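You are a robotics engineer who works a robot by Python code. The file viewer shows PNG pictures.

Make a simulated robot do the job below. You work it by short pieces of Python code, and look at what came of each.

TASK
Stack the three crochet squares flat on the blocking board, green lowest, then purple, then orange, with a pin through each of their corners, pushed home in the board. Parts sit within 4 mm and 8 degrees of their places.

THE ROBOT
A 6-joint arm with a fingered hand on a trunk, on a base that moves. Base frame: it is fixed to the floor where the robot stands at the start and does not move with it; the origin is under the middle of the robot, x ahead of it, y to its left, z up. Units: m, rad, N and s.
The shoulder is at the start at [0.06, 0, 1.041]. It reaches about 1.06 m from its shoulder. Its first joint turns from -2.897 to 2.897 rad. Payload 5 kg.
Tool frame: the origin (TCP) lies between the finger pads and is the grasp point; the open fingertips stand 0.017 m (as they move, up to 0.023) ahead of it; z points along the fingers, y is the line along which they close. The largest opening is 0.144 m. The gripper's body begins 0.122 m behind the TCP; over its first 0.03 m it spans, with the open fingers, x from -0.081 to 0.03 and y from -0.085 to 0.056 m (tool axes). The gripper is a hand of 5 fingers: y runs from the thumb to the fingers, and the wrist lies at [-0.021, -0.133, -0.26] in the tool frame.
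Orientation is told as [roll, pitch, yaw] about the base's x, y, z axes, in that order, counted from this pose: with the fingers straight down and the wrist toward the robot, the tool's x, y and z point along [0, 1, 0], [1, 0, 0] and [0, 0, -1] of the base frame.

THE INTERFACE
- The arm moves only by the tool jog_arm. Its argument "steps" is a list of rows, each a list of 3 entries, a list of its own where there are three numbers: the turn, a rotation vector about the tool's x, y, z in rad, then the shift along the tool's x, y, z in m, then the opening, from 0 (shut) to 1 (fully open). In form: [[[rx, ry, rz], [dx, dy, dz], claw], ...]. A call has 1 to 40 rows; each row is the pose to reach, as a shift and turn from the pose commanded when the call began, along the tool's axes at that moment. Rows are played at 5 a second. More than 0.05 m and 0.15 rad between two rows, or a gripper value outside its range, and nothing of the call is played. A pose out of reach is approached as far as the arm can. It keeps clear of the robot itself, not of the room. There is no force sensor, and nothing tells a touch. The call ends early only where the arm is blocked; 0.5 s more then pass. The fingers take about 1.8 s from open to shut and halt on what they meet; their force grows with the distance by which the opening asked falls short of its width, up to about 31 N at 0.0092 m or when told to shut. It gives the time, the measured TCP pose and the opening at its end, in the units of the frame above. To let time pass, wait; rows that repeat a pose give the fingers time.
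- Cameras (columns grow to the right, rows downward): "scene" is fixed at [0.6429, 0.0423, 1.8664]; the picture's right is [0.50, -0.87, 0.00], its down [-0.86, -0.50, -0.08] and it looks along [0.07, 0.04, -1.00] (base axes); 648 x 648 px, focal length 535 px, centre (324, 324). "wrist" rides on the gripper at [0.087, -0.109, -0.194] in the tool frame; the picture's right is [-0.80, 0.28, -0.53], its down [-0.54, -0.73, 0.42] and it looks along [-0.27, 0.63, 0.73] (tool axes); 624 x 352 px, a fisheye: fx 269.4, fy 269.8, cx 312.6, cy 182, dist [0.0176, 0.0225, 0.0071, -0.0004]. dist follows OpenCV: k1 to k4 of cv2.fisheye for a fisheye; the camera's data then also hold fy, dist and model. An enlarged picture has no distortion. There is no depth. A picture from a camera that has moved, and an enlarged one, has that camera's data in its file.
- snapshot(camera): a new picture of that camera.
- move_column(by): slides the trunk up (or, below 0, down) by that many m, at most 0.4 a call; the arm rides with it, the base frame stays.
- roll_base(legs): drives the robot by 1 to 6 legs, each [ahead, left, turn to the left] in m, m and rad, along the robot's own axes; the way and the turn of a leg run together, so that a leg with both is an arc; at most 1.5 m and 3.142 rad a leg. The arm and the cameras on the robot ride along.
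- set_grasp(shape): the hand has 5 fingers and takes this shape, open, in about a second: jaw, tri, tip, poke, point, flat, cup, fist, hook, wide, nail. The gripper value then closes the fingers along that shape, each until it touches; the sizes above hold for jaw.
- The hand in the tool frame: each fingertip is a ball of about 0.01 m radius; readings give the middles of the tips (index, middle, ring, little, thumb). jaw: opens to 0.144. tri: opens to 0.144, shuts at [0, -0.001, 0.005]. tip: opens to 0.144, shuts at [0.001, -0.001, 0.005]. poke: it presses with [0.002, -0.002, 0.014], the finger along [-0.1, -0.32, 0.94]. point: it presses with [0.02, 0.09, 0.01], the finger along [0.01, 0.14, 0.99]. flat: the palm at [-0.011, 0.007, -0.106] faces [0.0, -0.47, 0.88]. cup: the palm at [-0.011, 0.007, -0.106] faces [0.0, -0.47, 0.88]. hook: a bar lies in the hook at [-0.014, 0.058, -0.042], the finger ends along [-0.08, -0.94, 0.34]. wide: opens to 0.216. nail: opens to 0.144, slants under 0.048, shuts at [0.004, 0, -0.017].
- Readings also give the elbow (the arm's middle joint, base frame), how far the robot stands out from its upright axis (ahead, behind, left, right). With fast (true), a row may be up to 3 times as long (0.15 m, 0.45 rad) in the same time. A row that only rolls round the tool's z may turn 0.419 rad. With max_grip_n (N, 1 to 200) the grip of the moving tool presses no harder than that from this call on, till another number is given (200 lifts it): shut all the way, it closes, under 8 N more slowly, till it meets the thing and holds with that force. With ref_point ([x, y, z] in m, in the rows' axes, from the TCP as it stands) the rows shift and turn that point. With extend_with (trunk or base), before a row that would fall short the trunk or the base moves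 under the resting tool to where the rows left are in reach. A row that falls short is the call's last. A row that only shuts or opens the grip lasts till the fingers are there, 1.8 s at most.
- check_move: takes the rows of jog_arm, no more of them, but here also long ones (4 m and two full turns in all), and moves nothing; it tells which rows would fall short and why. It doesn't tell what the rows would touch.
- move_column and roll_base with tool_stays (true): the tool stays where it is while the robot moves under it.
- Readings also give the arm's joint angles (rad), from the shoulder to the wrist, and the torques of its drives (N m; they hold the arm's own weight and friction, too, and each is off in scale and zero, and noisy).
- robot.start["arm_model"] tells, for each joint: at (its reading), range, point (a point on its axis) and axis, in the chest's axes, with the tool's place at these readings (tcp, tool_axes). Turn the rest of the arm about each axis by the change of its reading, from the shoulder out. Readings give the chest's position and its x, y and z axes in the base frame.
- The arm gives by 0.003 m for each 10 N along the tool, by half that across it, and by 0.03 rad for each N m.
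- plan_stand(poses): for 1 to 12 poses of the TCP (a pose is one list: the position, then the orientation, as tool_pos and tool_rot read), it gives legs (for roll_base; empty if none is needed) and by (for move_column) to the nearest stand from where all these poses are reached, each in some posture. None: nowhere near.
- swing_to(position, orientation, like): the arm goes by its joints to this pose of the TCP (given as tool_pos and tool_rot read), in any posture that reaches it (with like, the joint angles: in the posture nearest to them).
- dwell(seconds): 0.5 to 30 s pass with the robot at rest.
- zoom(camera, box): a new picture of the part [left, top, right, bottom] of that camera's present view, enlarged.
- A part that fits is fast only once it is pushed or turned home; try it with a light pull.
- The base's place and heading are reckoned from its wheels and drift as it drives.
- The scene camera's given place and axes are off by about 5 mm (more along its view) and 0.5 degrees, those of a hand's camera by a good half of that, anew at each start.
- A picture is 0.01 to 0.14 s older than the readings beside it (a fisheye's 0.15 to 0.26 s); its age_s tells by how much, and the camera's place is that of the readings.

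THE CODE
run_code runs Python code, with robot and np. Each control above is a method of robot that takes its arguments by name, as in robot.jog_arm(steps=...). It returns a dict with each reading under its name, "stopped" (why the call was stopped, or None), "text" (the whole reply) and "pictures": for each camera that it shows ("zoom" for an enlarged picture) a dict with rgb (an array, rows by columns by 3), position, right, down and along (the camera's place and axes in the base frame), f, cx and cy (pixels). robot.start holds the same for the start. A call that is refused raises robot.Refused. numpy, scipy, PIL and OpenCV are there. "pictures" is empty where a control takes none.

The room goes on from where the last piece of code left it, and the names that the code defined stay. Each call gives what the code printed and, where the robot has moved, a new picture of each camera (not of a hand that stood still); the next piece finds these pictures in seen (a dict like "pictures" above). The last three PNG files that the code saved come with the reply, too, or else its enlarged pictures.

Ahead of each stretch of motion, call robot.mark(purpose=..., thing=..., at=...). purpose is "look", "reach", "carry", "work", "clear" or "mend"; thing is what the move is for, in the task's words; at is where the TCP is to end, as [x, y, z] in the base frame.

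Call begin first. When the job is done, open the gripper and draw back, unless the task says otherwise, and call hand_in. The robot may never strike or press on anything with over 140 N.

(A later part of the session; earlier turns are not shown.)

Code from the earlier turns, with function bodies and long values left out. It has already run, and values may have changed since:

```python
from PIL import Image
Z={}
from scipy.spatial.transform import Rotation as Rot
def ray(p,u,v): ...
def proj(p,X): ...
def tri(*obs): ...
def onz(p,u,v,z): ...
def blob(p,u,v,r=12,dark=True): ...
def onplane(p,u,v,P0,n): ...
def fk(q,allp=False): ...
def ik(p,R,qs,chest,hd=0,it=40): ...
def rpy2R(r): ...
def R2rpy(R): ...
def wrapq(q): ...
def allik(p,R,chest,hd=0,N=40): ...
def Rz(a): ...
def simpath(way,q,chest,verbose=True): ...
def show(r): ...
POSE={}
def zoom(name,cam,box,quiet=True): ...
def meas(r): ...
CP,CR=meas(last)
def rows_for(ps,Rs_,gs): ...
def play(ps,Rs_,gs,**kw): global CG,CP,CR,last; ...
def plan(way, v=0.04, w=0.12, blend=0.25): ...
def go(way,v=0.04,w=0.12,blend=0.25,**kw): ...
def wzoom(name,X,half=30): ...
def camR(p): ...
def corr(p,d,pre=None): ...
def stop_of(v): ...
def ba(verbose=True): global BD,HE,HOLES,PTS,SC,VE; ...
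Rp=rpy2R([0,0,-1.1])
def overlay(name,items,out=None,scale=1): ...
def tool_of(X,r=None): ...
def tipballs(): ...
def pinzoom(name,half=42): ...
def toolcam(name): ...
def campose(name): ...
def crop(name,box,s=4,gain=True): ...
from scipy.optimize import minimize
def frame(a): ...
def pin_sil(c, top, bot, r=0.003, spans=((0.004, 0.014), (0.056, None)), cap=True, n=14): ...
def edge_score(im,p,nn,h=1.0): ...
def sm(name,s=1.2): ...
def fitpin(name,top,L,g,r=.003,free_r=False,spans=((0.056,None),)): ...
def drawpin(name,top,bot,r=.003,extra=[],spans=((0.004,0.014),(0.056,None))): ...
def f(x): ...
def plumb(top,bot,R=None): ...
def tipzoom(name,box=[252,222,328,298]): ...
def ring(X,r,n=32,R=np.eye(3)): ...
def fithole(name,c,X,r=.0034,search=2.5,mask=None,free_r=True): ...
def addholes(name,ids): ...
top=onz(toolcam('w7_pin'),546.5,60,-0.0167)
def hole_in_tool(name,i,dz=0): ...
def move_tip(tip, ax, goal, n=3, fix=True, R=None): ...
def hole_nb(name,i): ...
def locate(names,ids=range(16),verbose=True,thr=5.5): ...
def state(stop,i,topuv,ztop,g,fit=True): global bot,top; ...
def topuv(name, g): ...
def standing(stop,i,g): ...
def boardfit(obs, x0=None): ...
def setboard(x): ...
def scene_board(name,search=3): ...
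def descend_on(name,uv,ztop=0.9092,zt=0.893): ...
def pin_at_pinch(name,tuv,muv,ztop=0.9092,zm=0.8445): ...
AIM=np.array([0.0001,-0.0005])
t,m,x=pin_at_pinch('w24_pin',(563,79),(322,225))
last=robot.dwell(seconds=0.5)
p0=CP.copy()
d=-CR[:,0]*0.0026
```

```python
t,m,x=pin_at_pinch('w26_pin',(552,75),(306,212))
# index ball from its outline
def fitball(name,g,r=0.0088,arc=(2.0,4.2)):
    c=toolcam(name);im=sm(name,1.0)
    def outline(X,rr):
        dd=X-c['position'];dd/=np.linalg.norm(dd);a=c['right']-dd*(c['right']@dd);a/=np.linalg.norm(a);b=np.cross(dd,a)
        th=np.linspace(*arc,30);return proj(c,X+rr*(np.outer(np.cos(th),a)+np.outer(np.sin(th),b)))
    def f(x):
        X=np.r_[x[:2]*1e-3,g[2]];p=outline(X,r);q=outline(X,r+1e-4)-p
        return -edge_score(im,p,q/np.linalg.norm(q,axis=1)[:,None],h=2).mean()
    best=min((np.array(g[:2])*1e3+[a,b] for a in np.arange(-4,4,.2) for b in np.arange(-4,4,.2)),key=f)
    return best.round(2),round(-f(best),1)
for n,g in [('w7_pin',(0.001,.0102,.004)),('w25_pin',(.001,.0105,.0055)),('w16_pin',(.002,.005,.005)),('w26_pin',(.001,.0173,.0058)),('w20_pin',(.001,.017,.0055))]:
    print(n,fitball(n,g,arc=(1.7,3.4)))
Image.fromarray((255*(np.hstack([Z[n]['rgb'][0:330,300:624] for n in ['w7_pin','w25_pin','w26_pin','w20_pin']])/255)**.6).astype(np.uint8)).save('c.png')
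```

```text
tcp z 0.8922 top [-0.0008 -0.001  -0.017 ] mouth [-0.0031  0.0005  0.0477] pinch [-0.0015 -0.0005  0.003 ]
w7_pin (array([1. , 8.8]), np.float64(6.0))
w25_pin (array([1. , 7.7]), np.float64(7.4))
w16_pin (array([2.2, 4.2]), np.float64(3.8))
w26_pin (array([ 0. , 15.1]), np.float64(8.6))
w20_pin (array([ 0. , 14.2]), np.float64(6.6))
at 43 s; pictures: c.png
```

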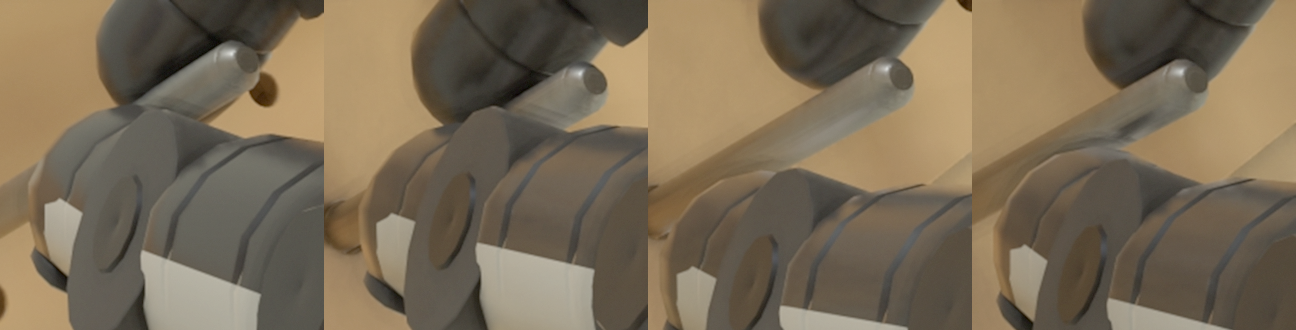

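```python
AIM=np.array([-0.0002,-0.0005])
p0=CP.copy();d=-CR[:,0]*0.0012
r=play([p0+d]*4,[CR]*4,[0.1]*4)
tipzoom('w27_pin')
def findtop(name,ztop=0.9092,rng_=5):
    p=(campose(name)[0]+POSE[name][0])/2;c=toolcam(name);im=sm(name,1.0);z=p[2]-ztop
    def f(x):
        s=0
        Y=np.r_[x*1e-3,z];pp=proj(c,ring(Y,.0015));q=proj(c,ring(Y,.0016))-pp
        s+=edge_score(im,pp,q/np.linalg.norm(q,axis=1)[:,None]).mean()
        pp,nn=pin_sil(c,Y,Y+[0,0,.085],.00295,((.003,.009),),False,6)
        return -(s+edge_score(im,pp,nn).mean())
    g=np.arange(-rng_,rng_+.01,.2)
    best=min((np.array([a,b]) for a in g for b in g),key=f)
    return proj(c,np.r_[best*1e-3,z])[0]
uv=findtop('w27_pin');print(uv)
```

```text
t 43.8 pos [0.776  0.358  0.8929] err mm [ 2.  -1.2 -1.3] rot err [-0.0009 -0.0005  0.002 ] w 0.0123 tips [0.0016, 0.0173, 0.0058] [-0.0005, -0.0195, 0.004]
[548.528   79.5315]
at 44 s; pictures: scene, wrist, w27_pin.png
```

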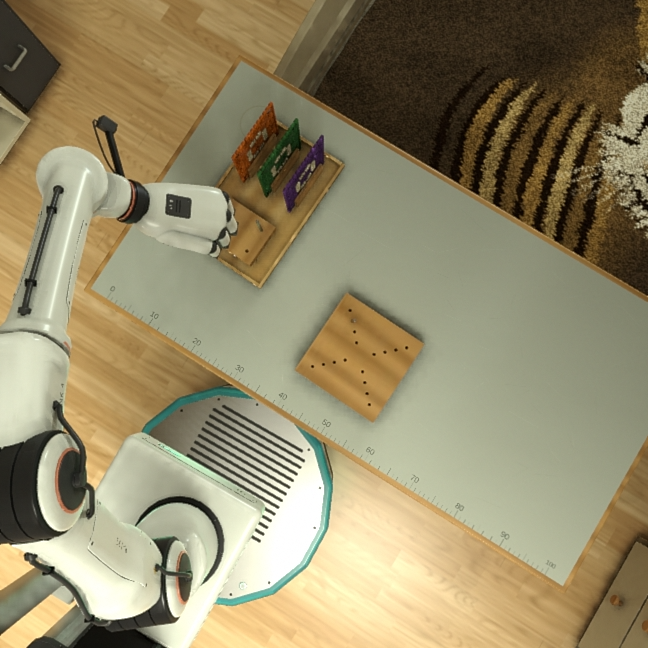

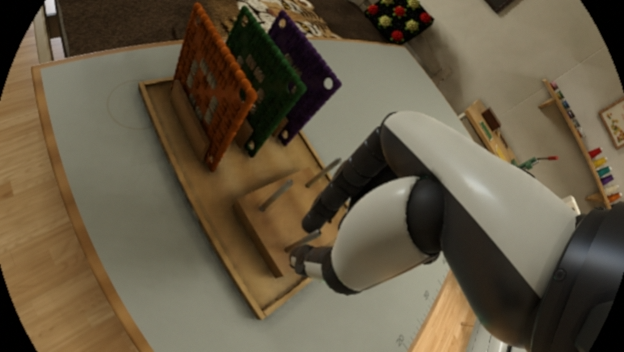

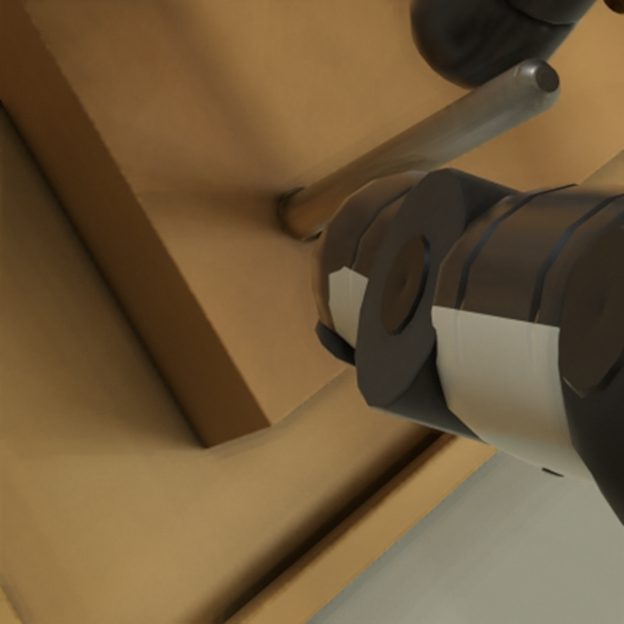

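```python
t,m,x=pin_at_pinch('w27_pin',(546,77),(301,213.5))
robot.mark(purpose='reach',thing='second pin',at=last['tool_pos'])
r=play([CP]*3,[CR]*3,[0,0,0],max_grip_n=7)
tipzoom('w28_pin')
```

```text
tcp z 0.8929 top [-0.0005 -0.0012 -0.0163] mouth [-0.0027  0.0002  0.0484] pinch [-0.0012 -0.0008  0.003 ]
t 45.1 pos [0.7723 0.3573 0.8932] err mm [-1.7 -1.9 -1. ] rot err [-0.0009 -0.0005  0.002 ] w 0.0027 tips [0.0021, 0.0093, 0.0057] [-0.001, -0.0133, 0.004]
at 45 s; pictures: scene, wrist, w28_pin.png
```

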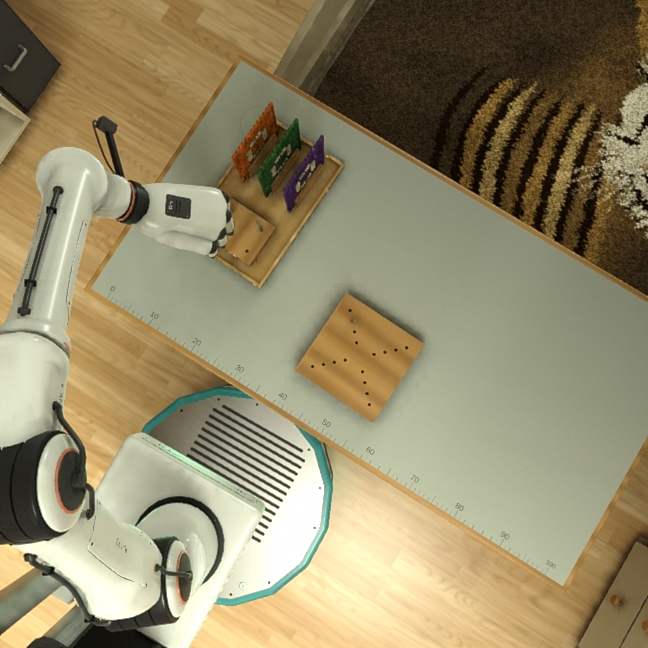

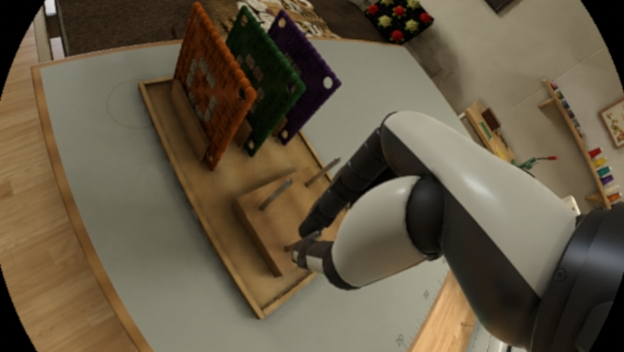

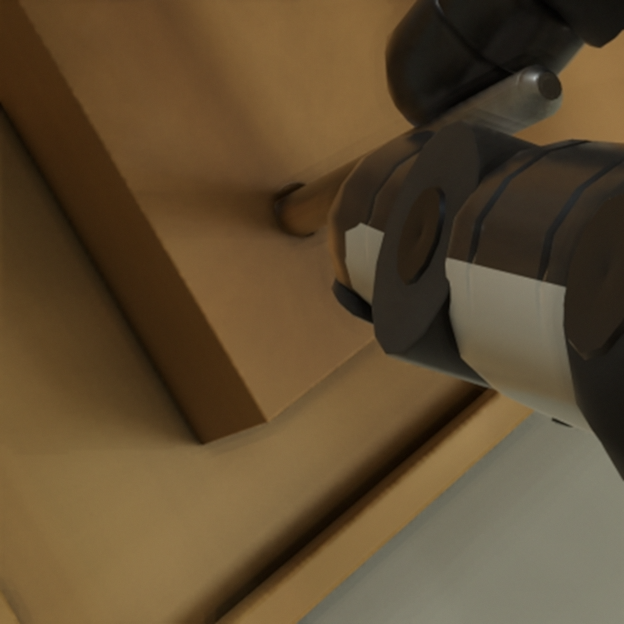

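```python
t,m,x=pin_at_pinch('w28_pin',(549,86),(297,209))
zt2=t[2]
robot.mark(purpose='carry',thing='second pin',at=[0.741,-0.0585,0.895])
p0=CP.copy()
r=play([p0+[0,0,z] for z in (.003,.008,.012,.014)],[CR]*4,[0]*4)
tipzoom('w29_pin');print(topuv('w28_pin',(549,86)),topuv('w29_pin',(549,86)))
```

```text
tcp z 0.8932 top [-0.0012 -0.0017 -0.016 ] mouth [-0.0021  0.0007  0.0487] pinch [-0.0014 -0.001   0.003 ]
t 46.4 pos [0.7737 0.3592 0.9067] err mm [-0.3  0.  -1.5] rot err [-0.0009 -0.0005  0.002 ] w 0.0002 tips [0.0021, 0.0093, 0.0057] [-0.001, -0.0133, 0.004]
[549.7031  86.4381] [545.2364  87.2673]
at 46 s; pictures: scene, wrist, w29_pin.png
```

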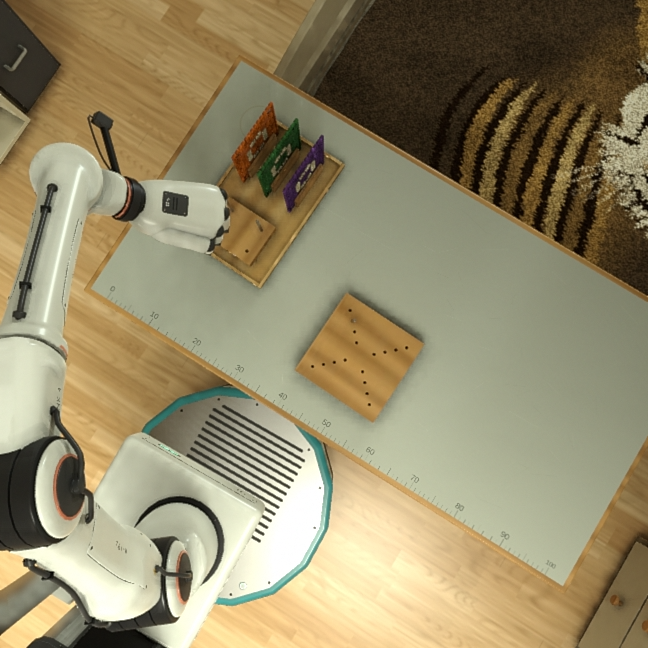

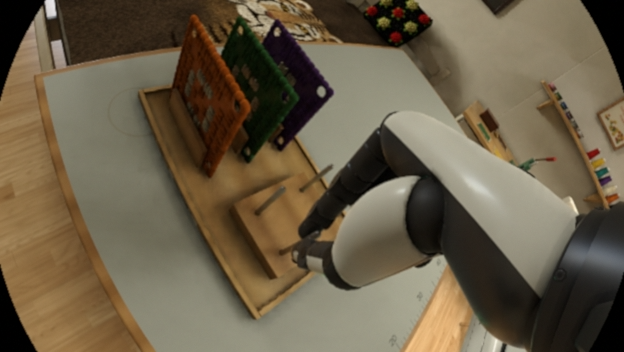

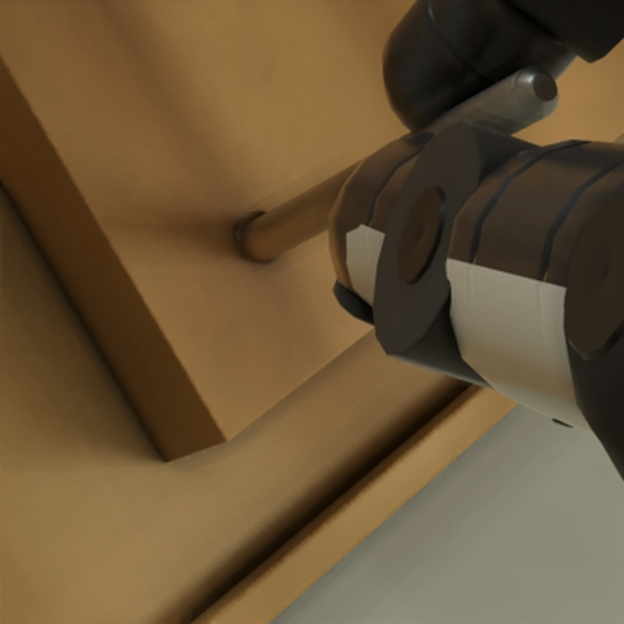

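```python
H=PTS['h5'];bot=np.array([-0.003,0.001,0.0686]);p0=CP.copy()
tgt=H+[0,0,0.016]-Rp@bot
r=go([(p0+[0,0,.05],CR,0),([.755,.2,1.0],Rp,0),([.742,0.0,1.0],Rp,0),(tgt+[0,0,.03],Rp,0),(tgt,Rp,0)],v=0.035)
wzoom('w30_board',[0.71,-0.02,0.8435],95);tipzoom('w30_pin')
uv=findtop('w30_pin',POSE['w30_pin'][0][2]-zt2,4);print(uv)
X,tip,ax,p,R=state('w30',5,topuv('w30_pin',uv),zt2,bot[:2])
drawpin('w30_pin',top,bot,.00295,[(ring(X,.0033)-p)@R])
```

```text
t 50.7 pos [ 0.744  -0.0552  0.9276] err mm [ 0.7  1.1 -0. ] rot err [0.    0.    0.002] w 0.0002 tips [0.0013, 0.0088, 0.0066] [-0.001, -0.0133, 0.004]
[554.4518  63.9571]
r 3.038 holes [4, 5, 6, 7, 0, 2, 3, 4, 5, 6, 7, 8, 9, 10, 11, 15] dx [ 0.0003 -0.0015  0.0001 -0.0006 -0.0019  0.0024] rms 0.82
top [-0.0004  0.0015 -0.016 ] bot [-0.0036  0.0029  0.0687] tip-hole mm [ 1.19 -3.16 15.41] axis [-0.0241 -0.0331 -0.9992] pose [ 0.744  -0.0574  0.9271]
at 51 s; pictures: scene, wrist, w30_board.png, w30_pin.png, w30_pin_o.png
```

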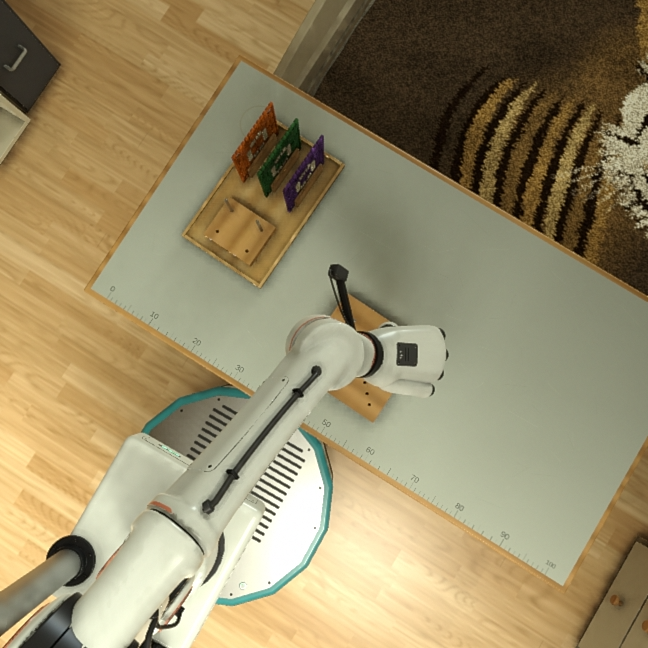

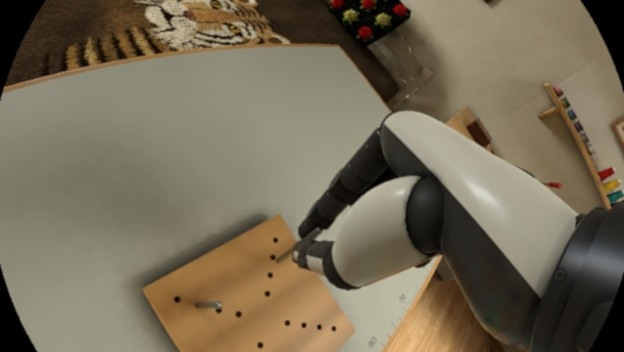

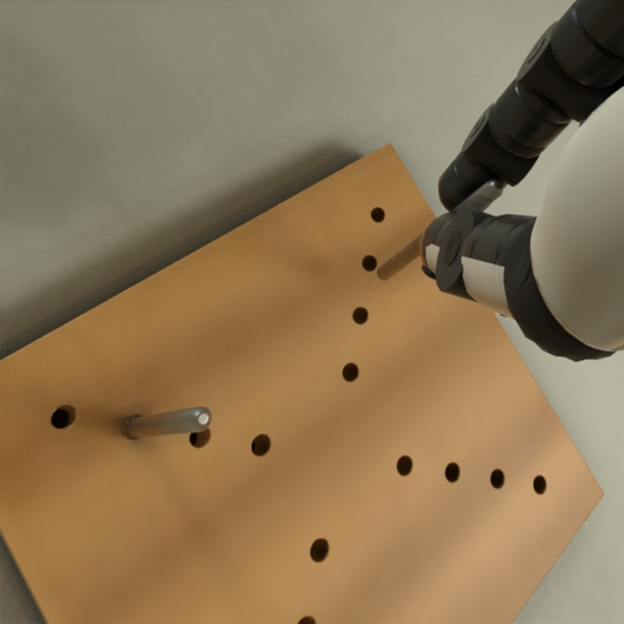

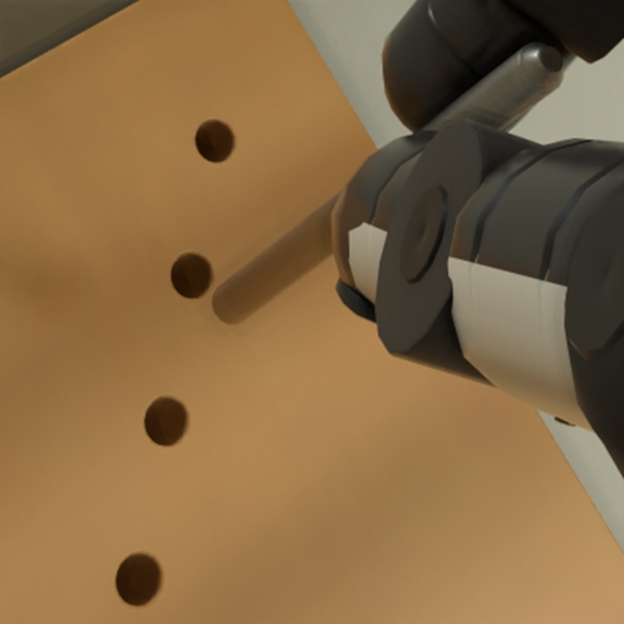

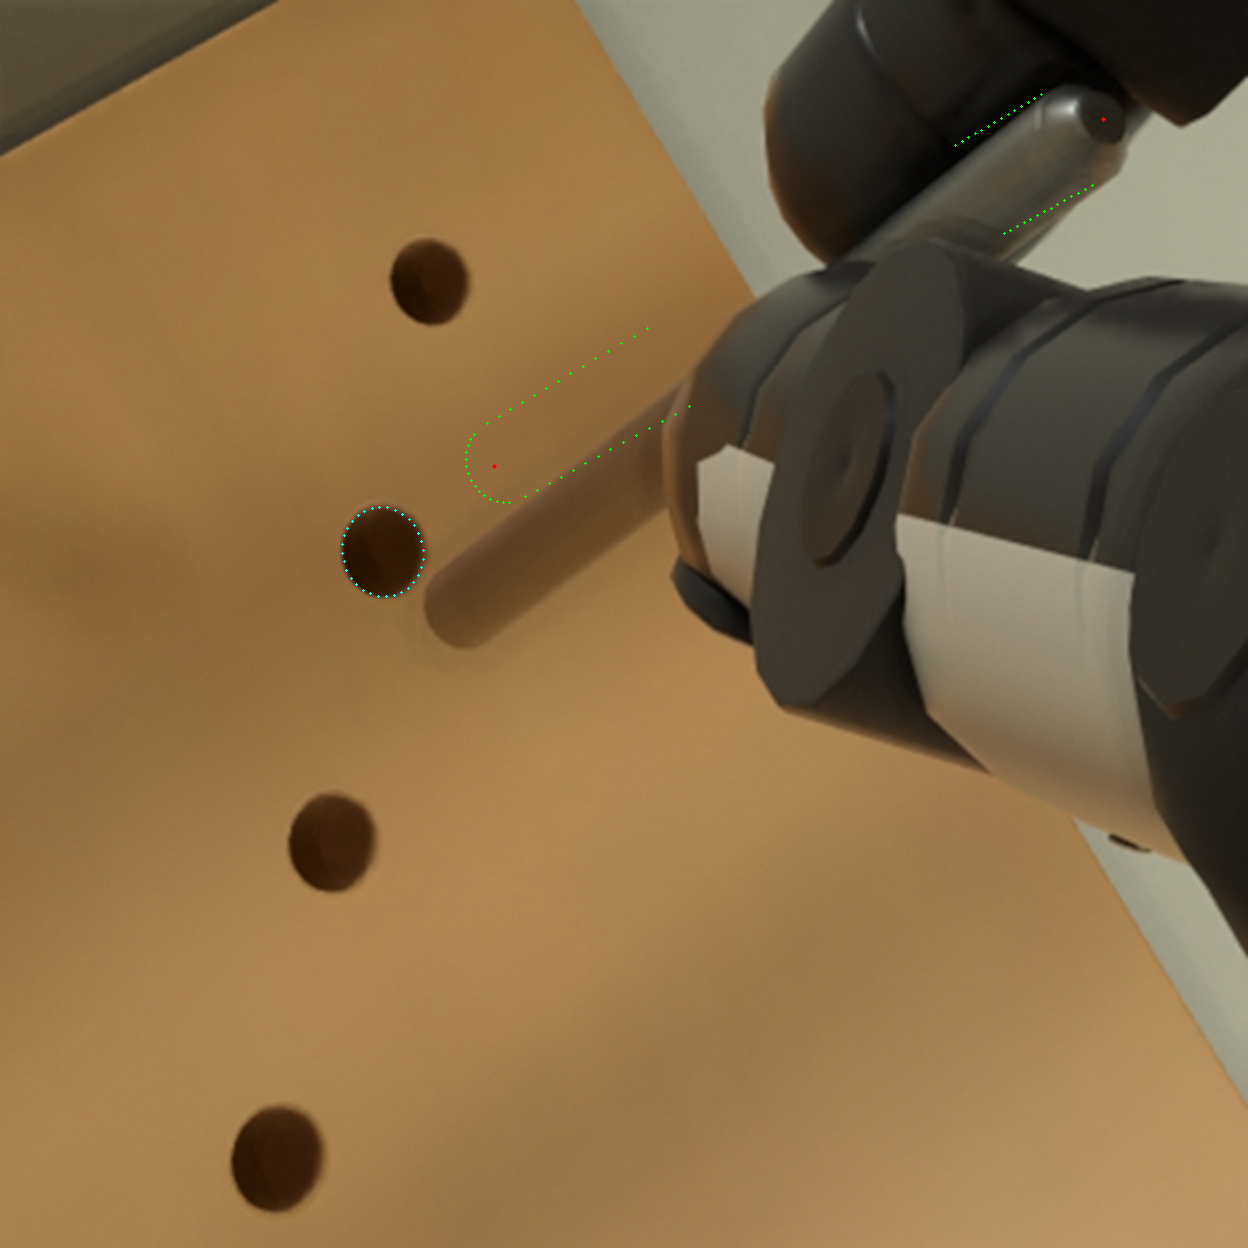

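```python
g=onz(toolcam('w30_pin'),228,304,0.0683)[:2];print(g)
X,tip,ax,p,R=state('w30',5,topuv('w30_pin',(552,60)),zt2,g)
print('at pinch',top+(bot-top)*(0.004-top[2])/(bot[2]-top[2]))
def move_tip(tip,ax,goal,n=3,fix=True,hold=0):
    w=np.cross(ax,[0,0,-1.]) if fix else np.zeros(3)
    tipc=CP+CR@bot;ps=[];Rs_=[]
    for t in list(np.sin(np.linspace(0,np.pi/2,n+1)[1:]))+[1]*hold:
        Rn=Rot.from_rotvec(w*t).as_matrix()@CR;ps.append(tipc+(goal-tip)*t-Rn@bot);Rs_.append(Rn)
    return play(ps,Rs_,[0]*len(ps))
r=move_tip(tip,ax,X+[0,0,0.006],5,hold=1)
wzoom('w31_board',[0.71,-0.02,0.8435],95);tipzoom('w31_pin')
X,tip,ax,p,R=state('w31',5,None,None,None,fit=False)
drawpin('w31_pin',top,bot,.00295,[(ring(X,.0033)-p)@R])
```

```text
[-0.0047 -0.0079]
r 2.901 holes [4, 5, 6, 7, 0, 2, 3, 4, 5, 6, 7, 8, 9, 10, 11, 15] dx [ 0.0003 -0.0015  0.0001 -0.0006 -0.0019  0.0024] rms 0.82
top [-0.0004  0.0015 -0.016 ] bot [-0.0045 -0.0086  0.068 ] tip-hole mm [-4.89  6.63 16.02] axis [-0.0963  0.0819 -0.992 ] pose [ 0.744  -0.0574  0.9271]
at pinch [-0.0013 -0.0009  0.004 ]
t 52.2 pos [ 0.7407 -0.0568  0.918 ] err mm [-0.9  0.5 -0.3] rot err [0.0046 0.0033 0.0028] w 0.0002 tips [0.0013, 0.0088, 0.0066] [-0.001, -0.0133, 0.004]
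holes [4, 6, 0, 2, 3, 4, 5, 6, 7, 8, 9, 10, 11, 15] dx [ 0.0005 -0.0009 -0.0007 -0.0015 -0.0027  0.0025] rms 0.79
top [-0.0004  0.0015 -0.016 ] bot [-0.0045 -0.0086  0.068 ] tip-hole mm [-1.1   0.97  5.52] axis [-0.0015  0.0049 -1.    ] pose [ 0.7413 -0.0578  0.9173]
at 52 s; pictures: scene, wrist, w31_board.png, w31_pin.png, w31_pin_o.png
```

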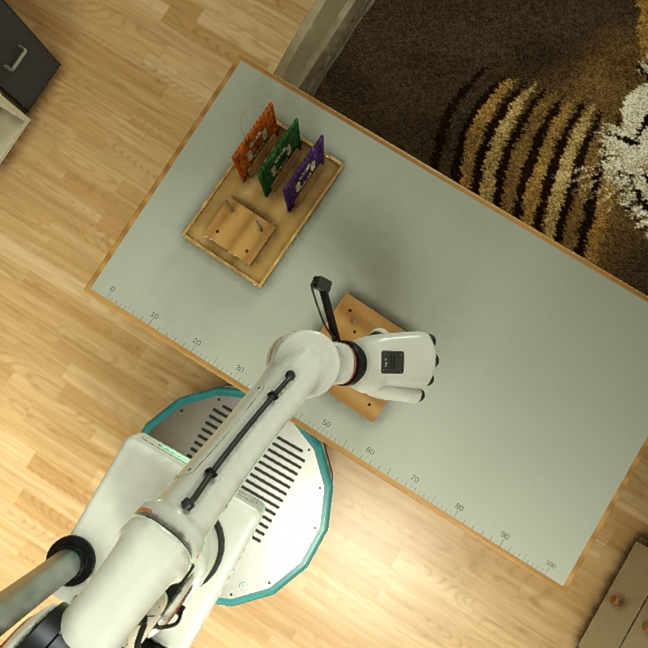

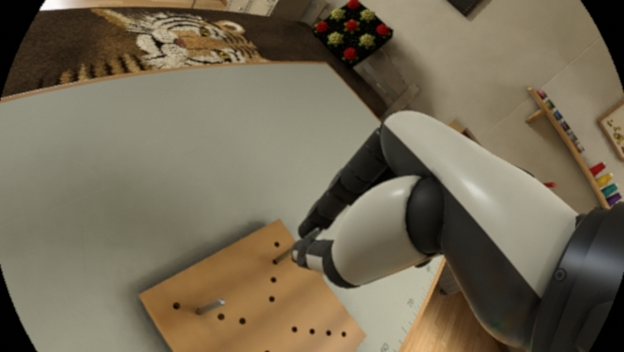

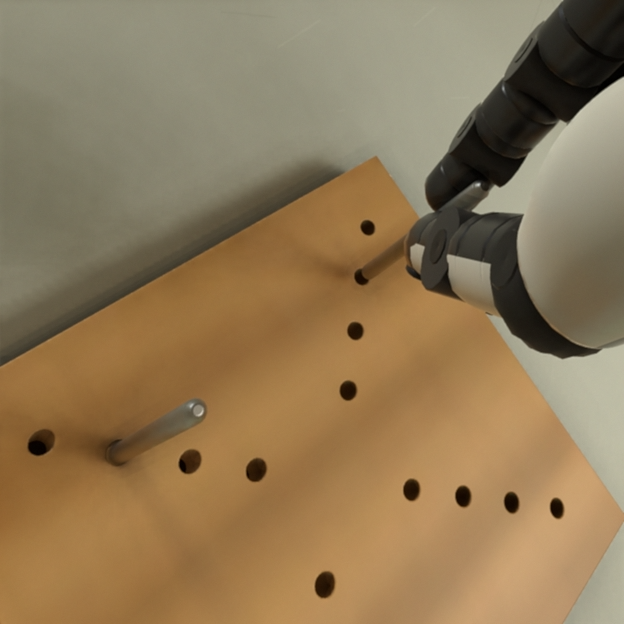

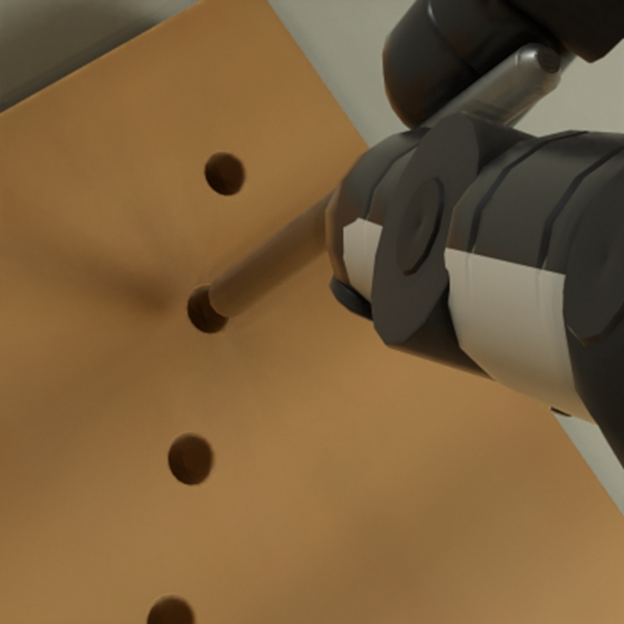

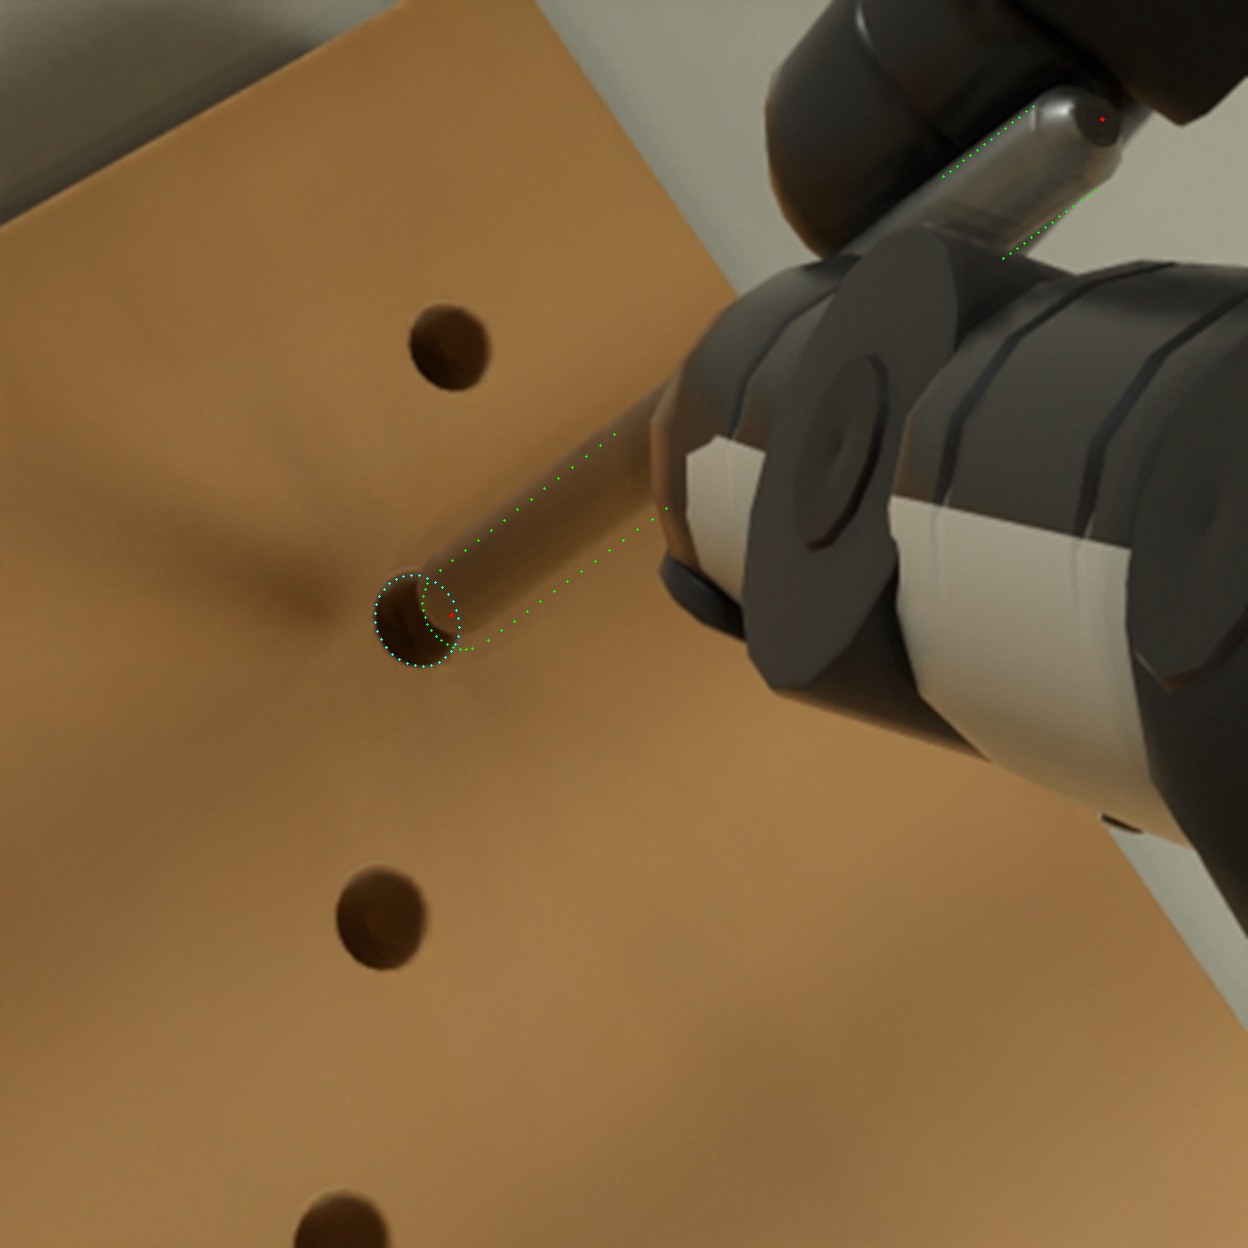

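```python
def fitpin(name,top,L,g,r=.00295,free_r=False,spans=((0.056,None),),win=1.0):
    c=toolcam(name);im=sm(name)
    def B(x):return np.r_[x[:2]*1e-3,top[2]+np.sqrt(L*L-((x[:2]*1e-3-top[:2])**2).sum())]
    def f(x):return -edge_score(im,*pin_sil(c,top,B(x),x[2]*1e-3 if free_r else r,spans)).mean()
    gg=np.arange(-win,win+.01,.2)
    best=min(([g[0]*1e3+dx,g[1]*1e3+dy,r*1e3] for dx in gg for dy in gg),key=lambda x:f(np.array(x)))
    s=minimize(f,best,method='Nelder-Mead',options=dict(initial_simplex=np.array(best)+np.r_[np.zeros((1,3)),np.eye(3)*.1],xatol=.005,fatol=1e-4))
    return B(s.x),s.x[2],s.fun
g=onz(toolcam('w31_pin'),224,302,0.068)[:2]
X,tip,ax,p,R=state('w31',5,topuv('w31_pin',(549,60)),zt2,g)
r=move_tip(tip,ax,X+[0,0,0.002],2,fix=False,hold=1)
wzoom('w32_board',[0.71,-0.02,0.8435],95);tipzoom('w32_pin')
X,tip,ax,p,R=state('w32',5,None,None,None,fit=False)
drawpin('w32_pin',top,bot,.00295,[(ring(X,.0033)-p)@R])
```

```text
r 2.914 holes [4, 6, 0, 2, 3, 4, 5, 6, 7, 8, 9, 10, 11, 15] dx [ 0.0005 -0.0009 -0.0007 -0.0015 -0.0027  0.0025] rms 0.79
top [-0.0001  0.0011 -0.016 ] bot [-0.0037 -0.0079  0.0682] tip-hole mm [-0.04  0.68  5.5 ] axis [ 0.0098 -0.0033 -0.9999] pose [ 0.7413 -0.0578  0.9173]
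t 52.9 pos [ 0.7401 -0.0585  0.916 ] err mm [-1.5 -0.5  1.2] rot err [0.0046 0.0033 0.0028] w 0.0002 tips [0.0013, 0.0088, 0.0066] [-0.001, -0.0133, 0.004]
holes [4, 5, 6, 0, 2, 3, 4, 5, 6, 7, 8, 9, 10, 11, 15] dx [ 0.0015 -0.0007  0.0006 -0.0011 -0.002   0.0015] rms 0.69
top [-0.0001  0.0011 -0.016 ] bot [-0.0037 -0.0079  0.0682] tip-hole mm [ 0.93 -0.46  3.63] axis [ 0.0095 -0.003  -0.9999] pose [ 0.7423 -0.059   0.9154]
at 53 s; pictures: scene, wrist, w32_board.png, w32_pin.png, w32_pin_o.png
```

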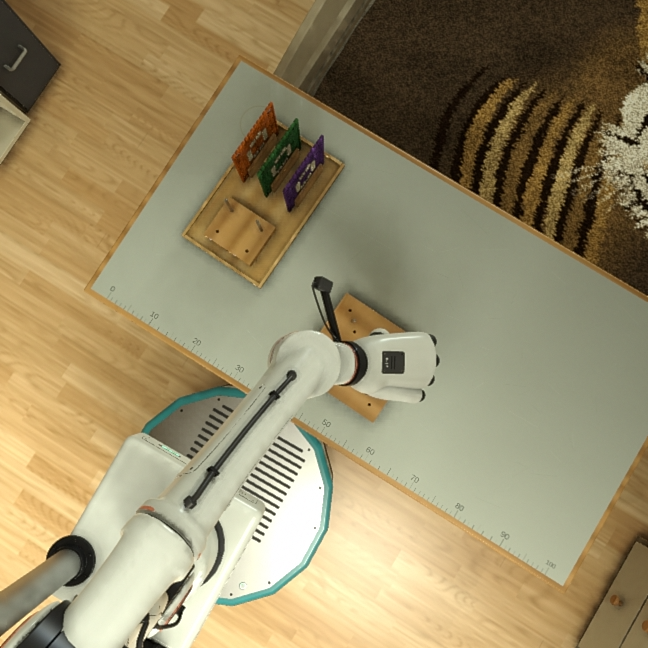

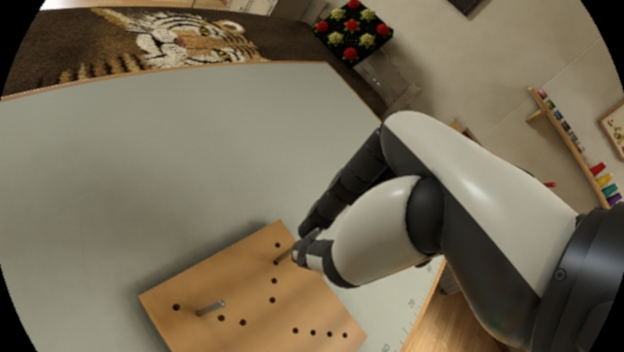

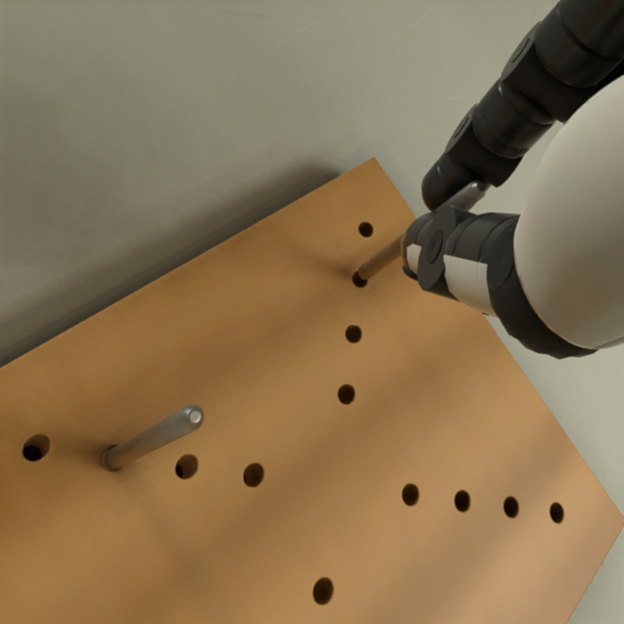

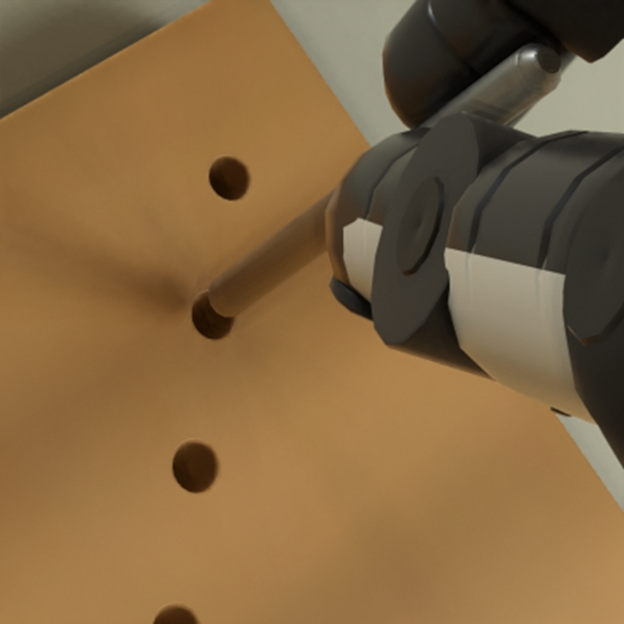

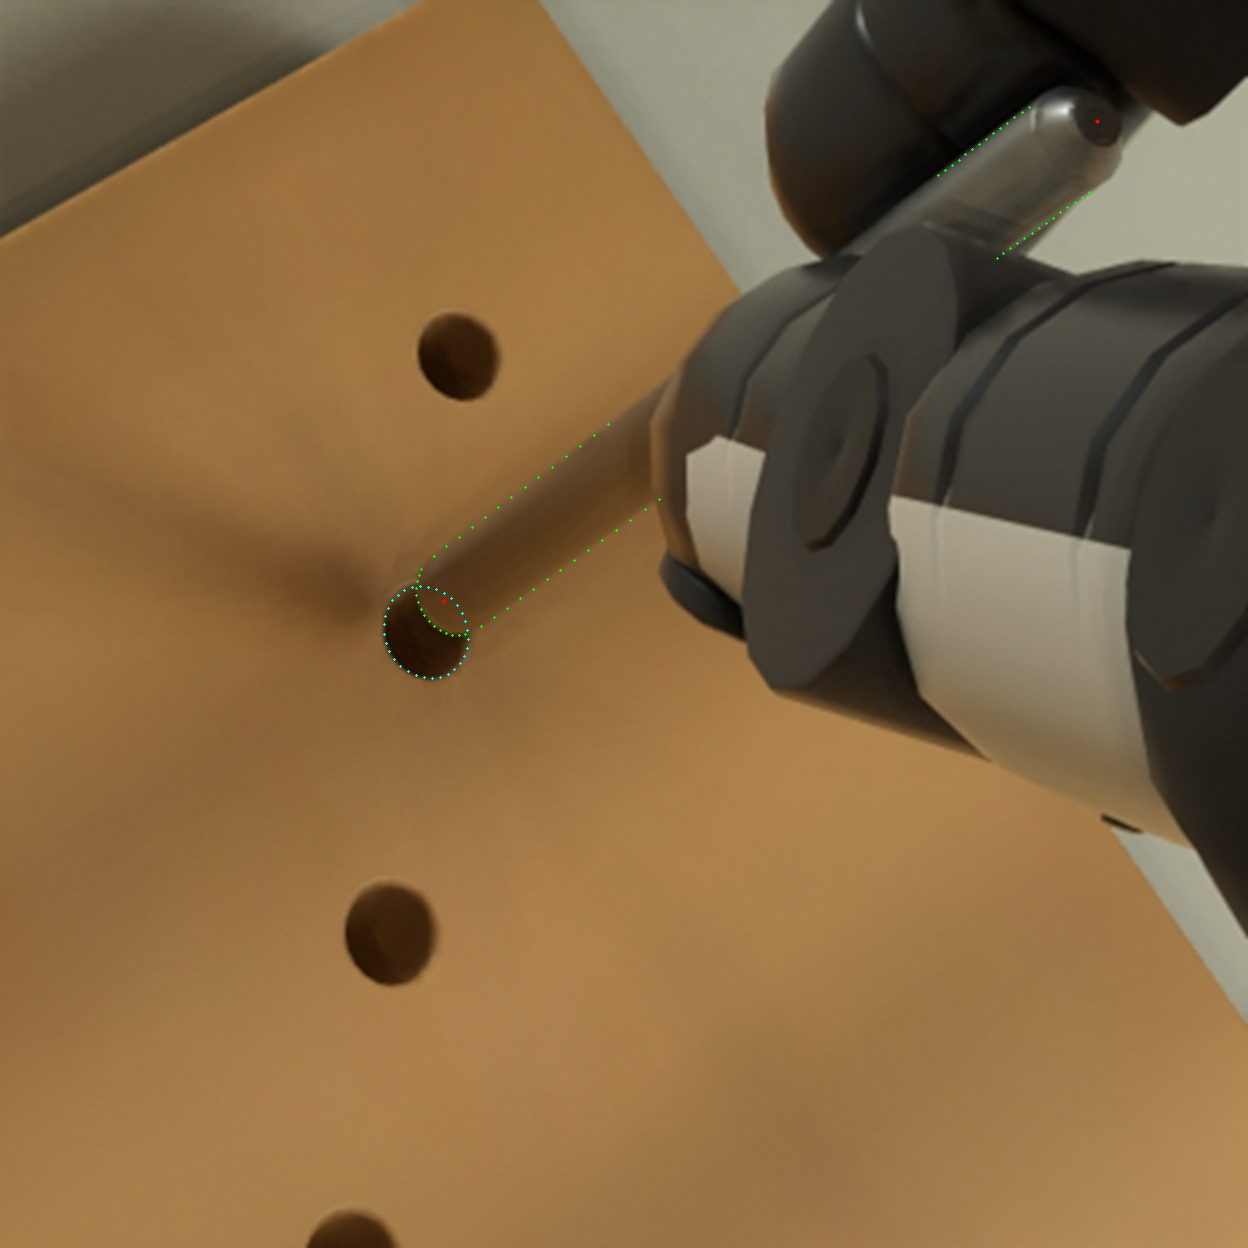

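```python
robot.mark(purpose='work',thing='second pin',at=[0.741,-0.0585,0.893])
p0=CP+[-.0003,.0002,0]
r=play([p0-[0,0,z] for z in (.0015,.003,.005,.007)],[CR]*4,[0]*4)
wzoom('w33_board',[0.71,-0.02,0.8435],95);tipzoom('w33_pin')
X,tip,ax,p,R=state('w33',5,None,None,None,fit=False)
drawpin('w33_pin',top,bot,.00295,[(ring(X,.0033)-p)@R]);print(last['joint torques'])
```

```text
t 54.1 pos [ 0.7412 -0.0587  0.9079] err mm [-0.1 -0.9  0.1] rot err [0.0046 0.0033 0.0028] w 0.0019 tips [0.0021, 0.0076, 0.005] [0.0001, -0.0144, 0.0036]
holes [4, 6, 0, 2, 3, 4, 6, 7, 8, 9, 10, 11, 15] dx [ 0.0007  0.0001  0.0007 -0.0014 -0.002   0.0019] rms 0.82
top [-0.0001  0.0011 -0.016 ] bot [-0.0037 -0.0079  0.0682] tip-hole mm [ 0.07  0.27 -3.28] axis [ 0.0091 -0.0033 -1.    ] pose [ 0.7415 -0.0582  0.9085]
[-0.33, -26.53, 0.69, -14.77, -1.14, -0.05, 0.06]
at 54 s; pictures: scene, wrist, w33_board.png, w33_pin.png, w33_pin_o.png
```

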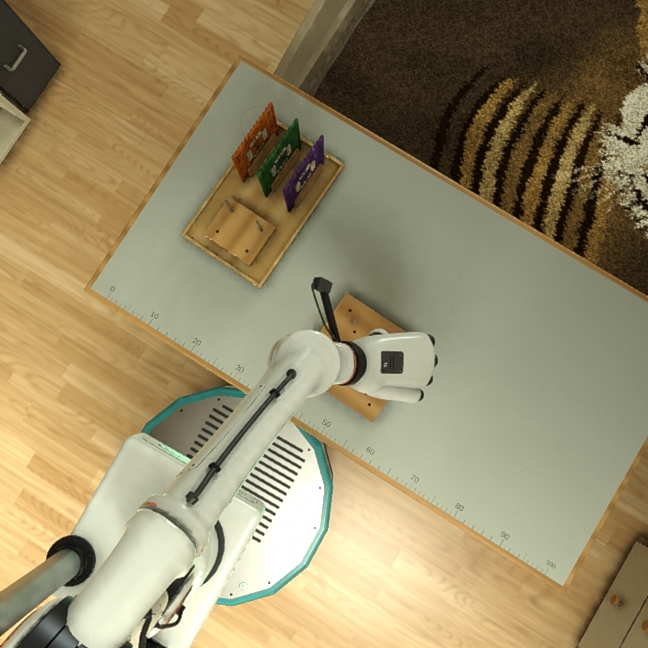

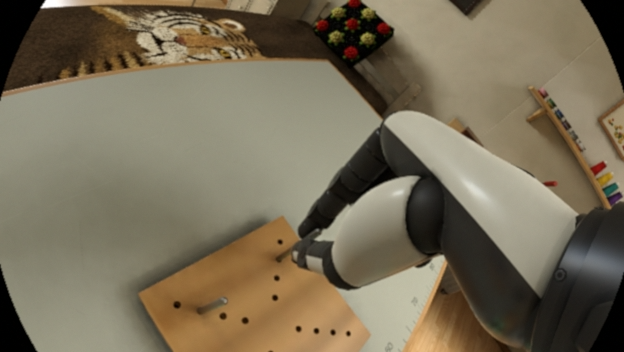

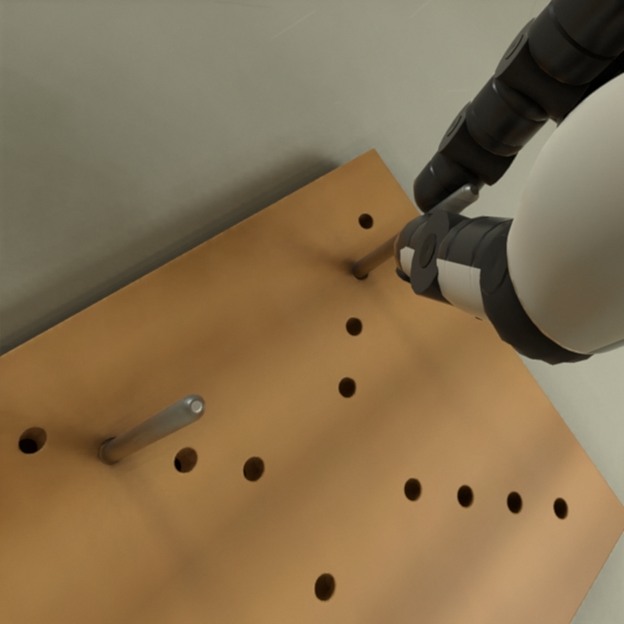

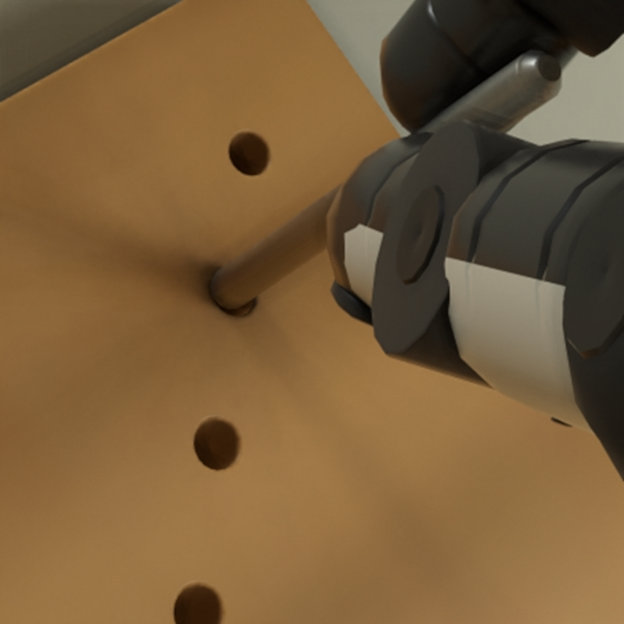

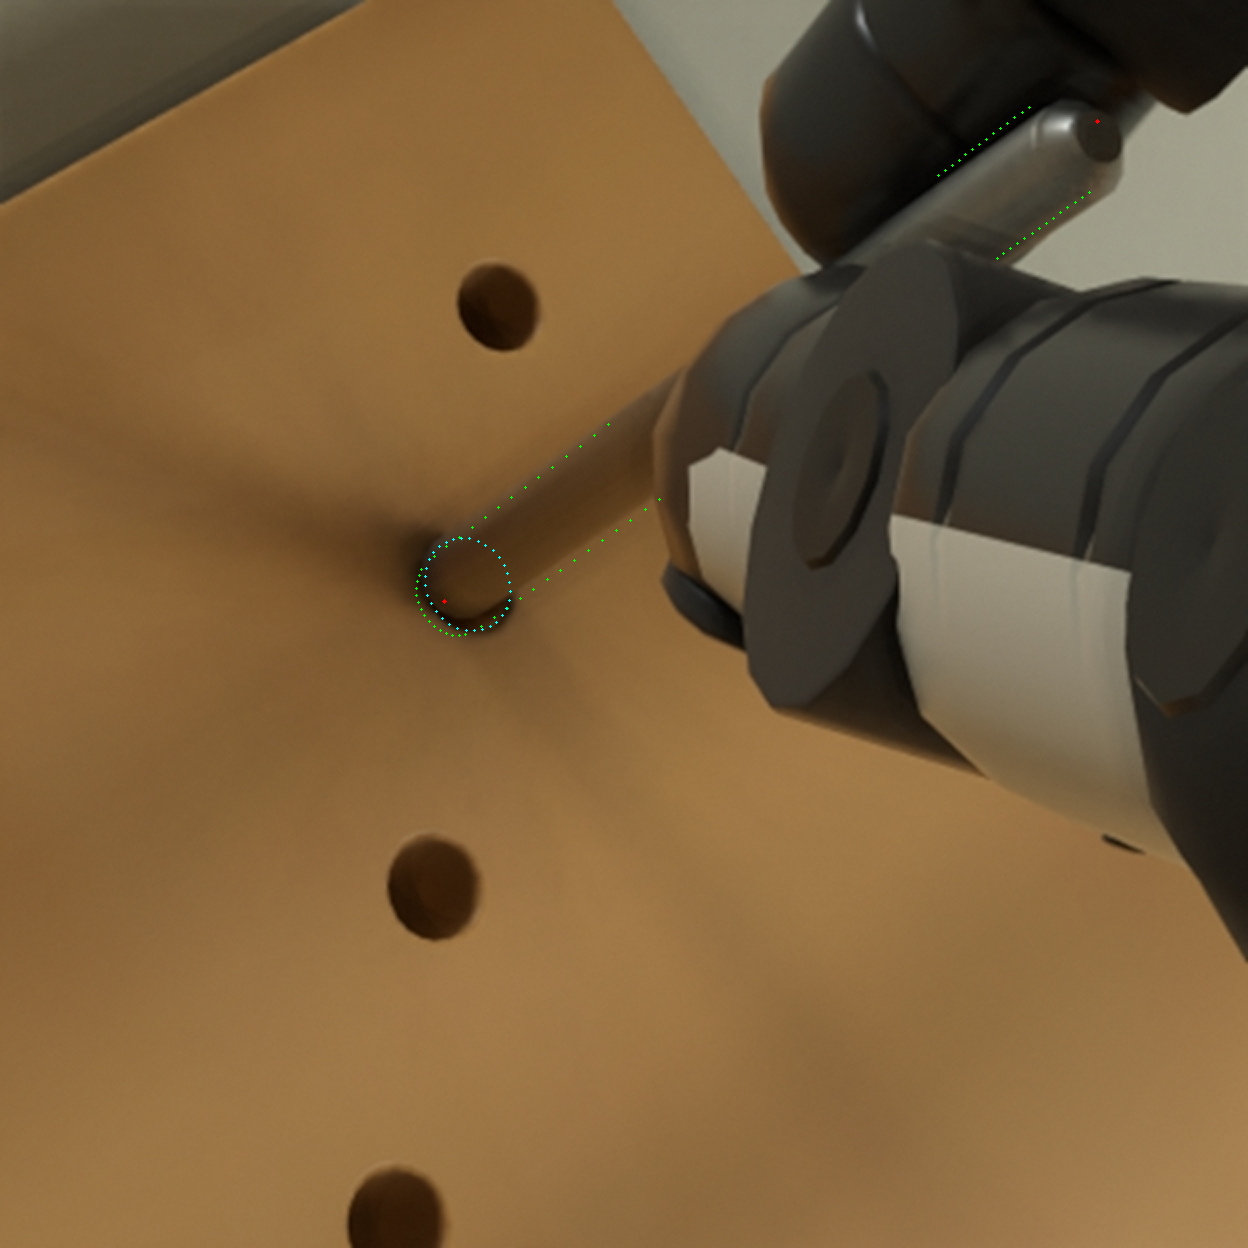

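```python
p0=CP.copy()
r=play([p0-[0,0,z] for z in (.003,.007,.011,.014,.016,.018)],[CR]*6,[0]*6)
print(last['joint torques'])
wzoom('w34_board',[0.71,-0.02,0.8435],95);tipzoom('w34_pin')
standing('w34',5,findtop('w34_pin',POSE['w34_pin'][0][2]+.017,4))
```

```text
t 55.8 pos [ 0.7407 -0.0569  0.8908] err mm [-0.6  0.9  1. ] rot err [ 0.0042 -0.0002  0.0051] w 0.0019 tips [0.0021, 0.0076, 0.005] [-0.0001, -0.013, 0.0039]
[-0.51, -23.6, 0.29, -11.65, -0.75, 0.35, -0.05]
holes [4, 6, 7, 2, 3, 4, 6, 7, 8, 9, 10, 11, 15] dx [ 0.001  -0.0013 -0.     -0.0004 -0.0017  0.0008] rms 0.65
top uv [552.5  62.2] top over board if plumb (mm) [-0.83  0.05 64.08] tcp [ 0.7418 -0.0587  0.8908]
at 56 s; pictures: scene, wrist, w34_board.png, w34_pin.png
```

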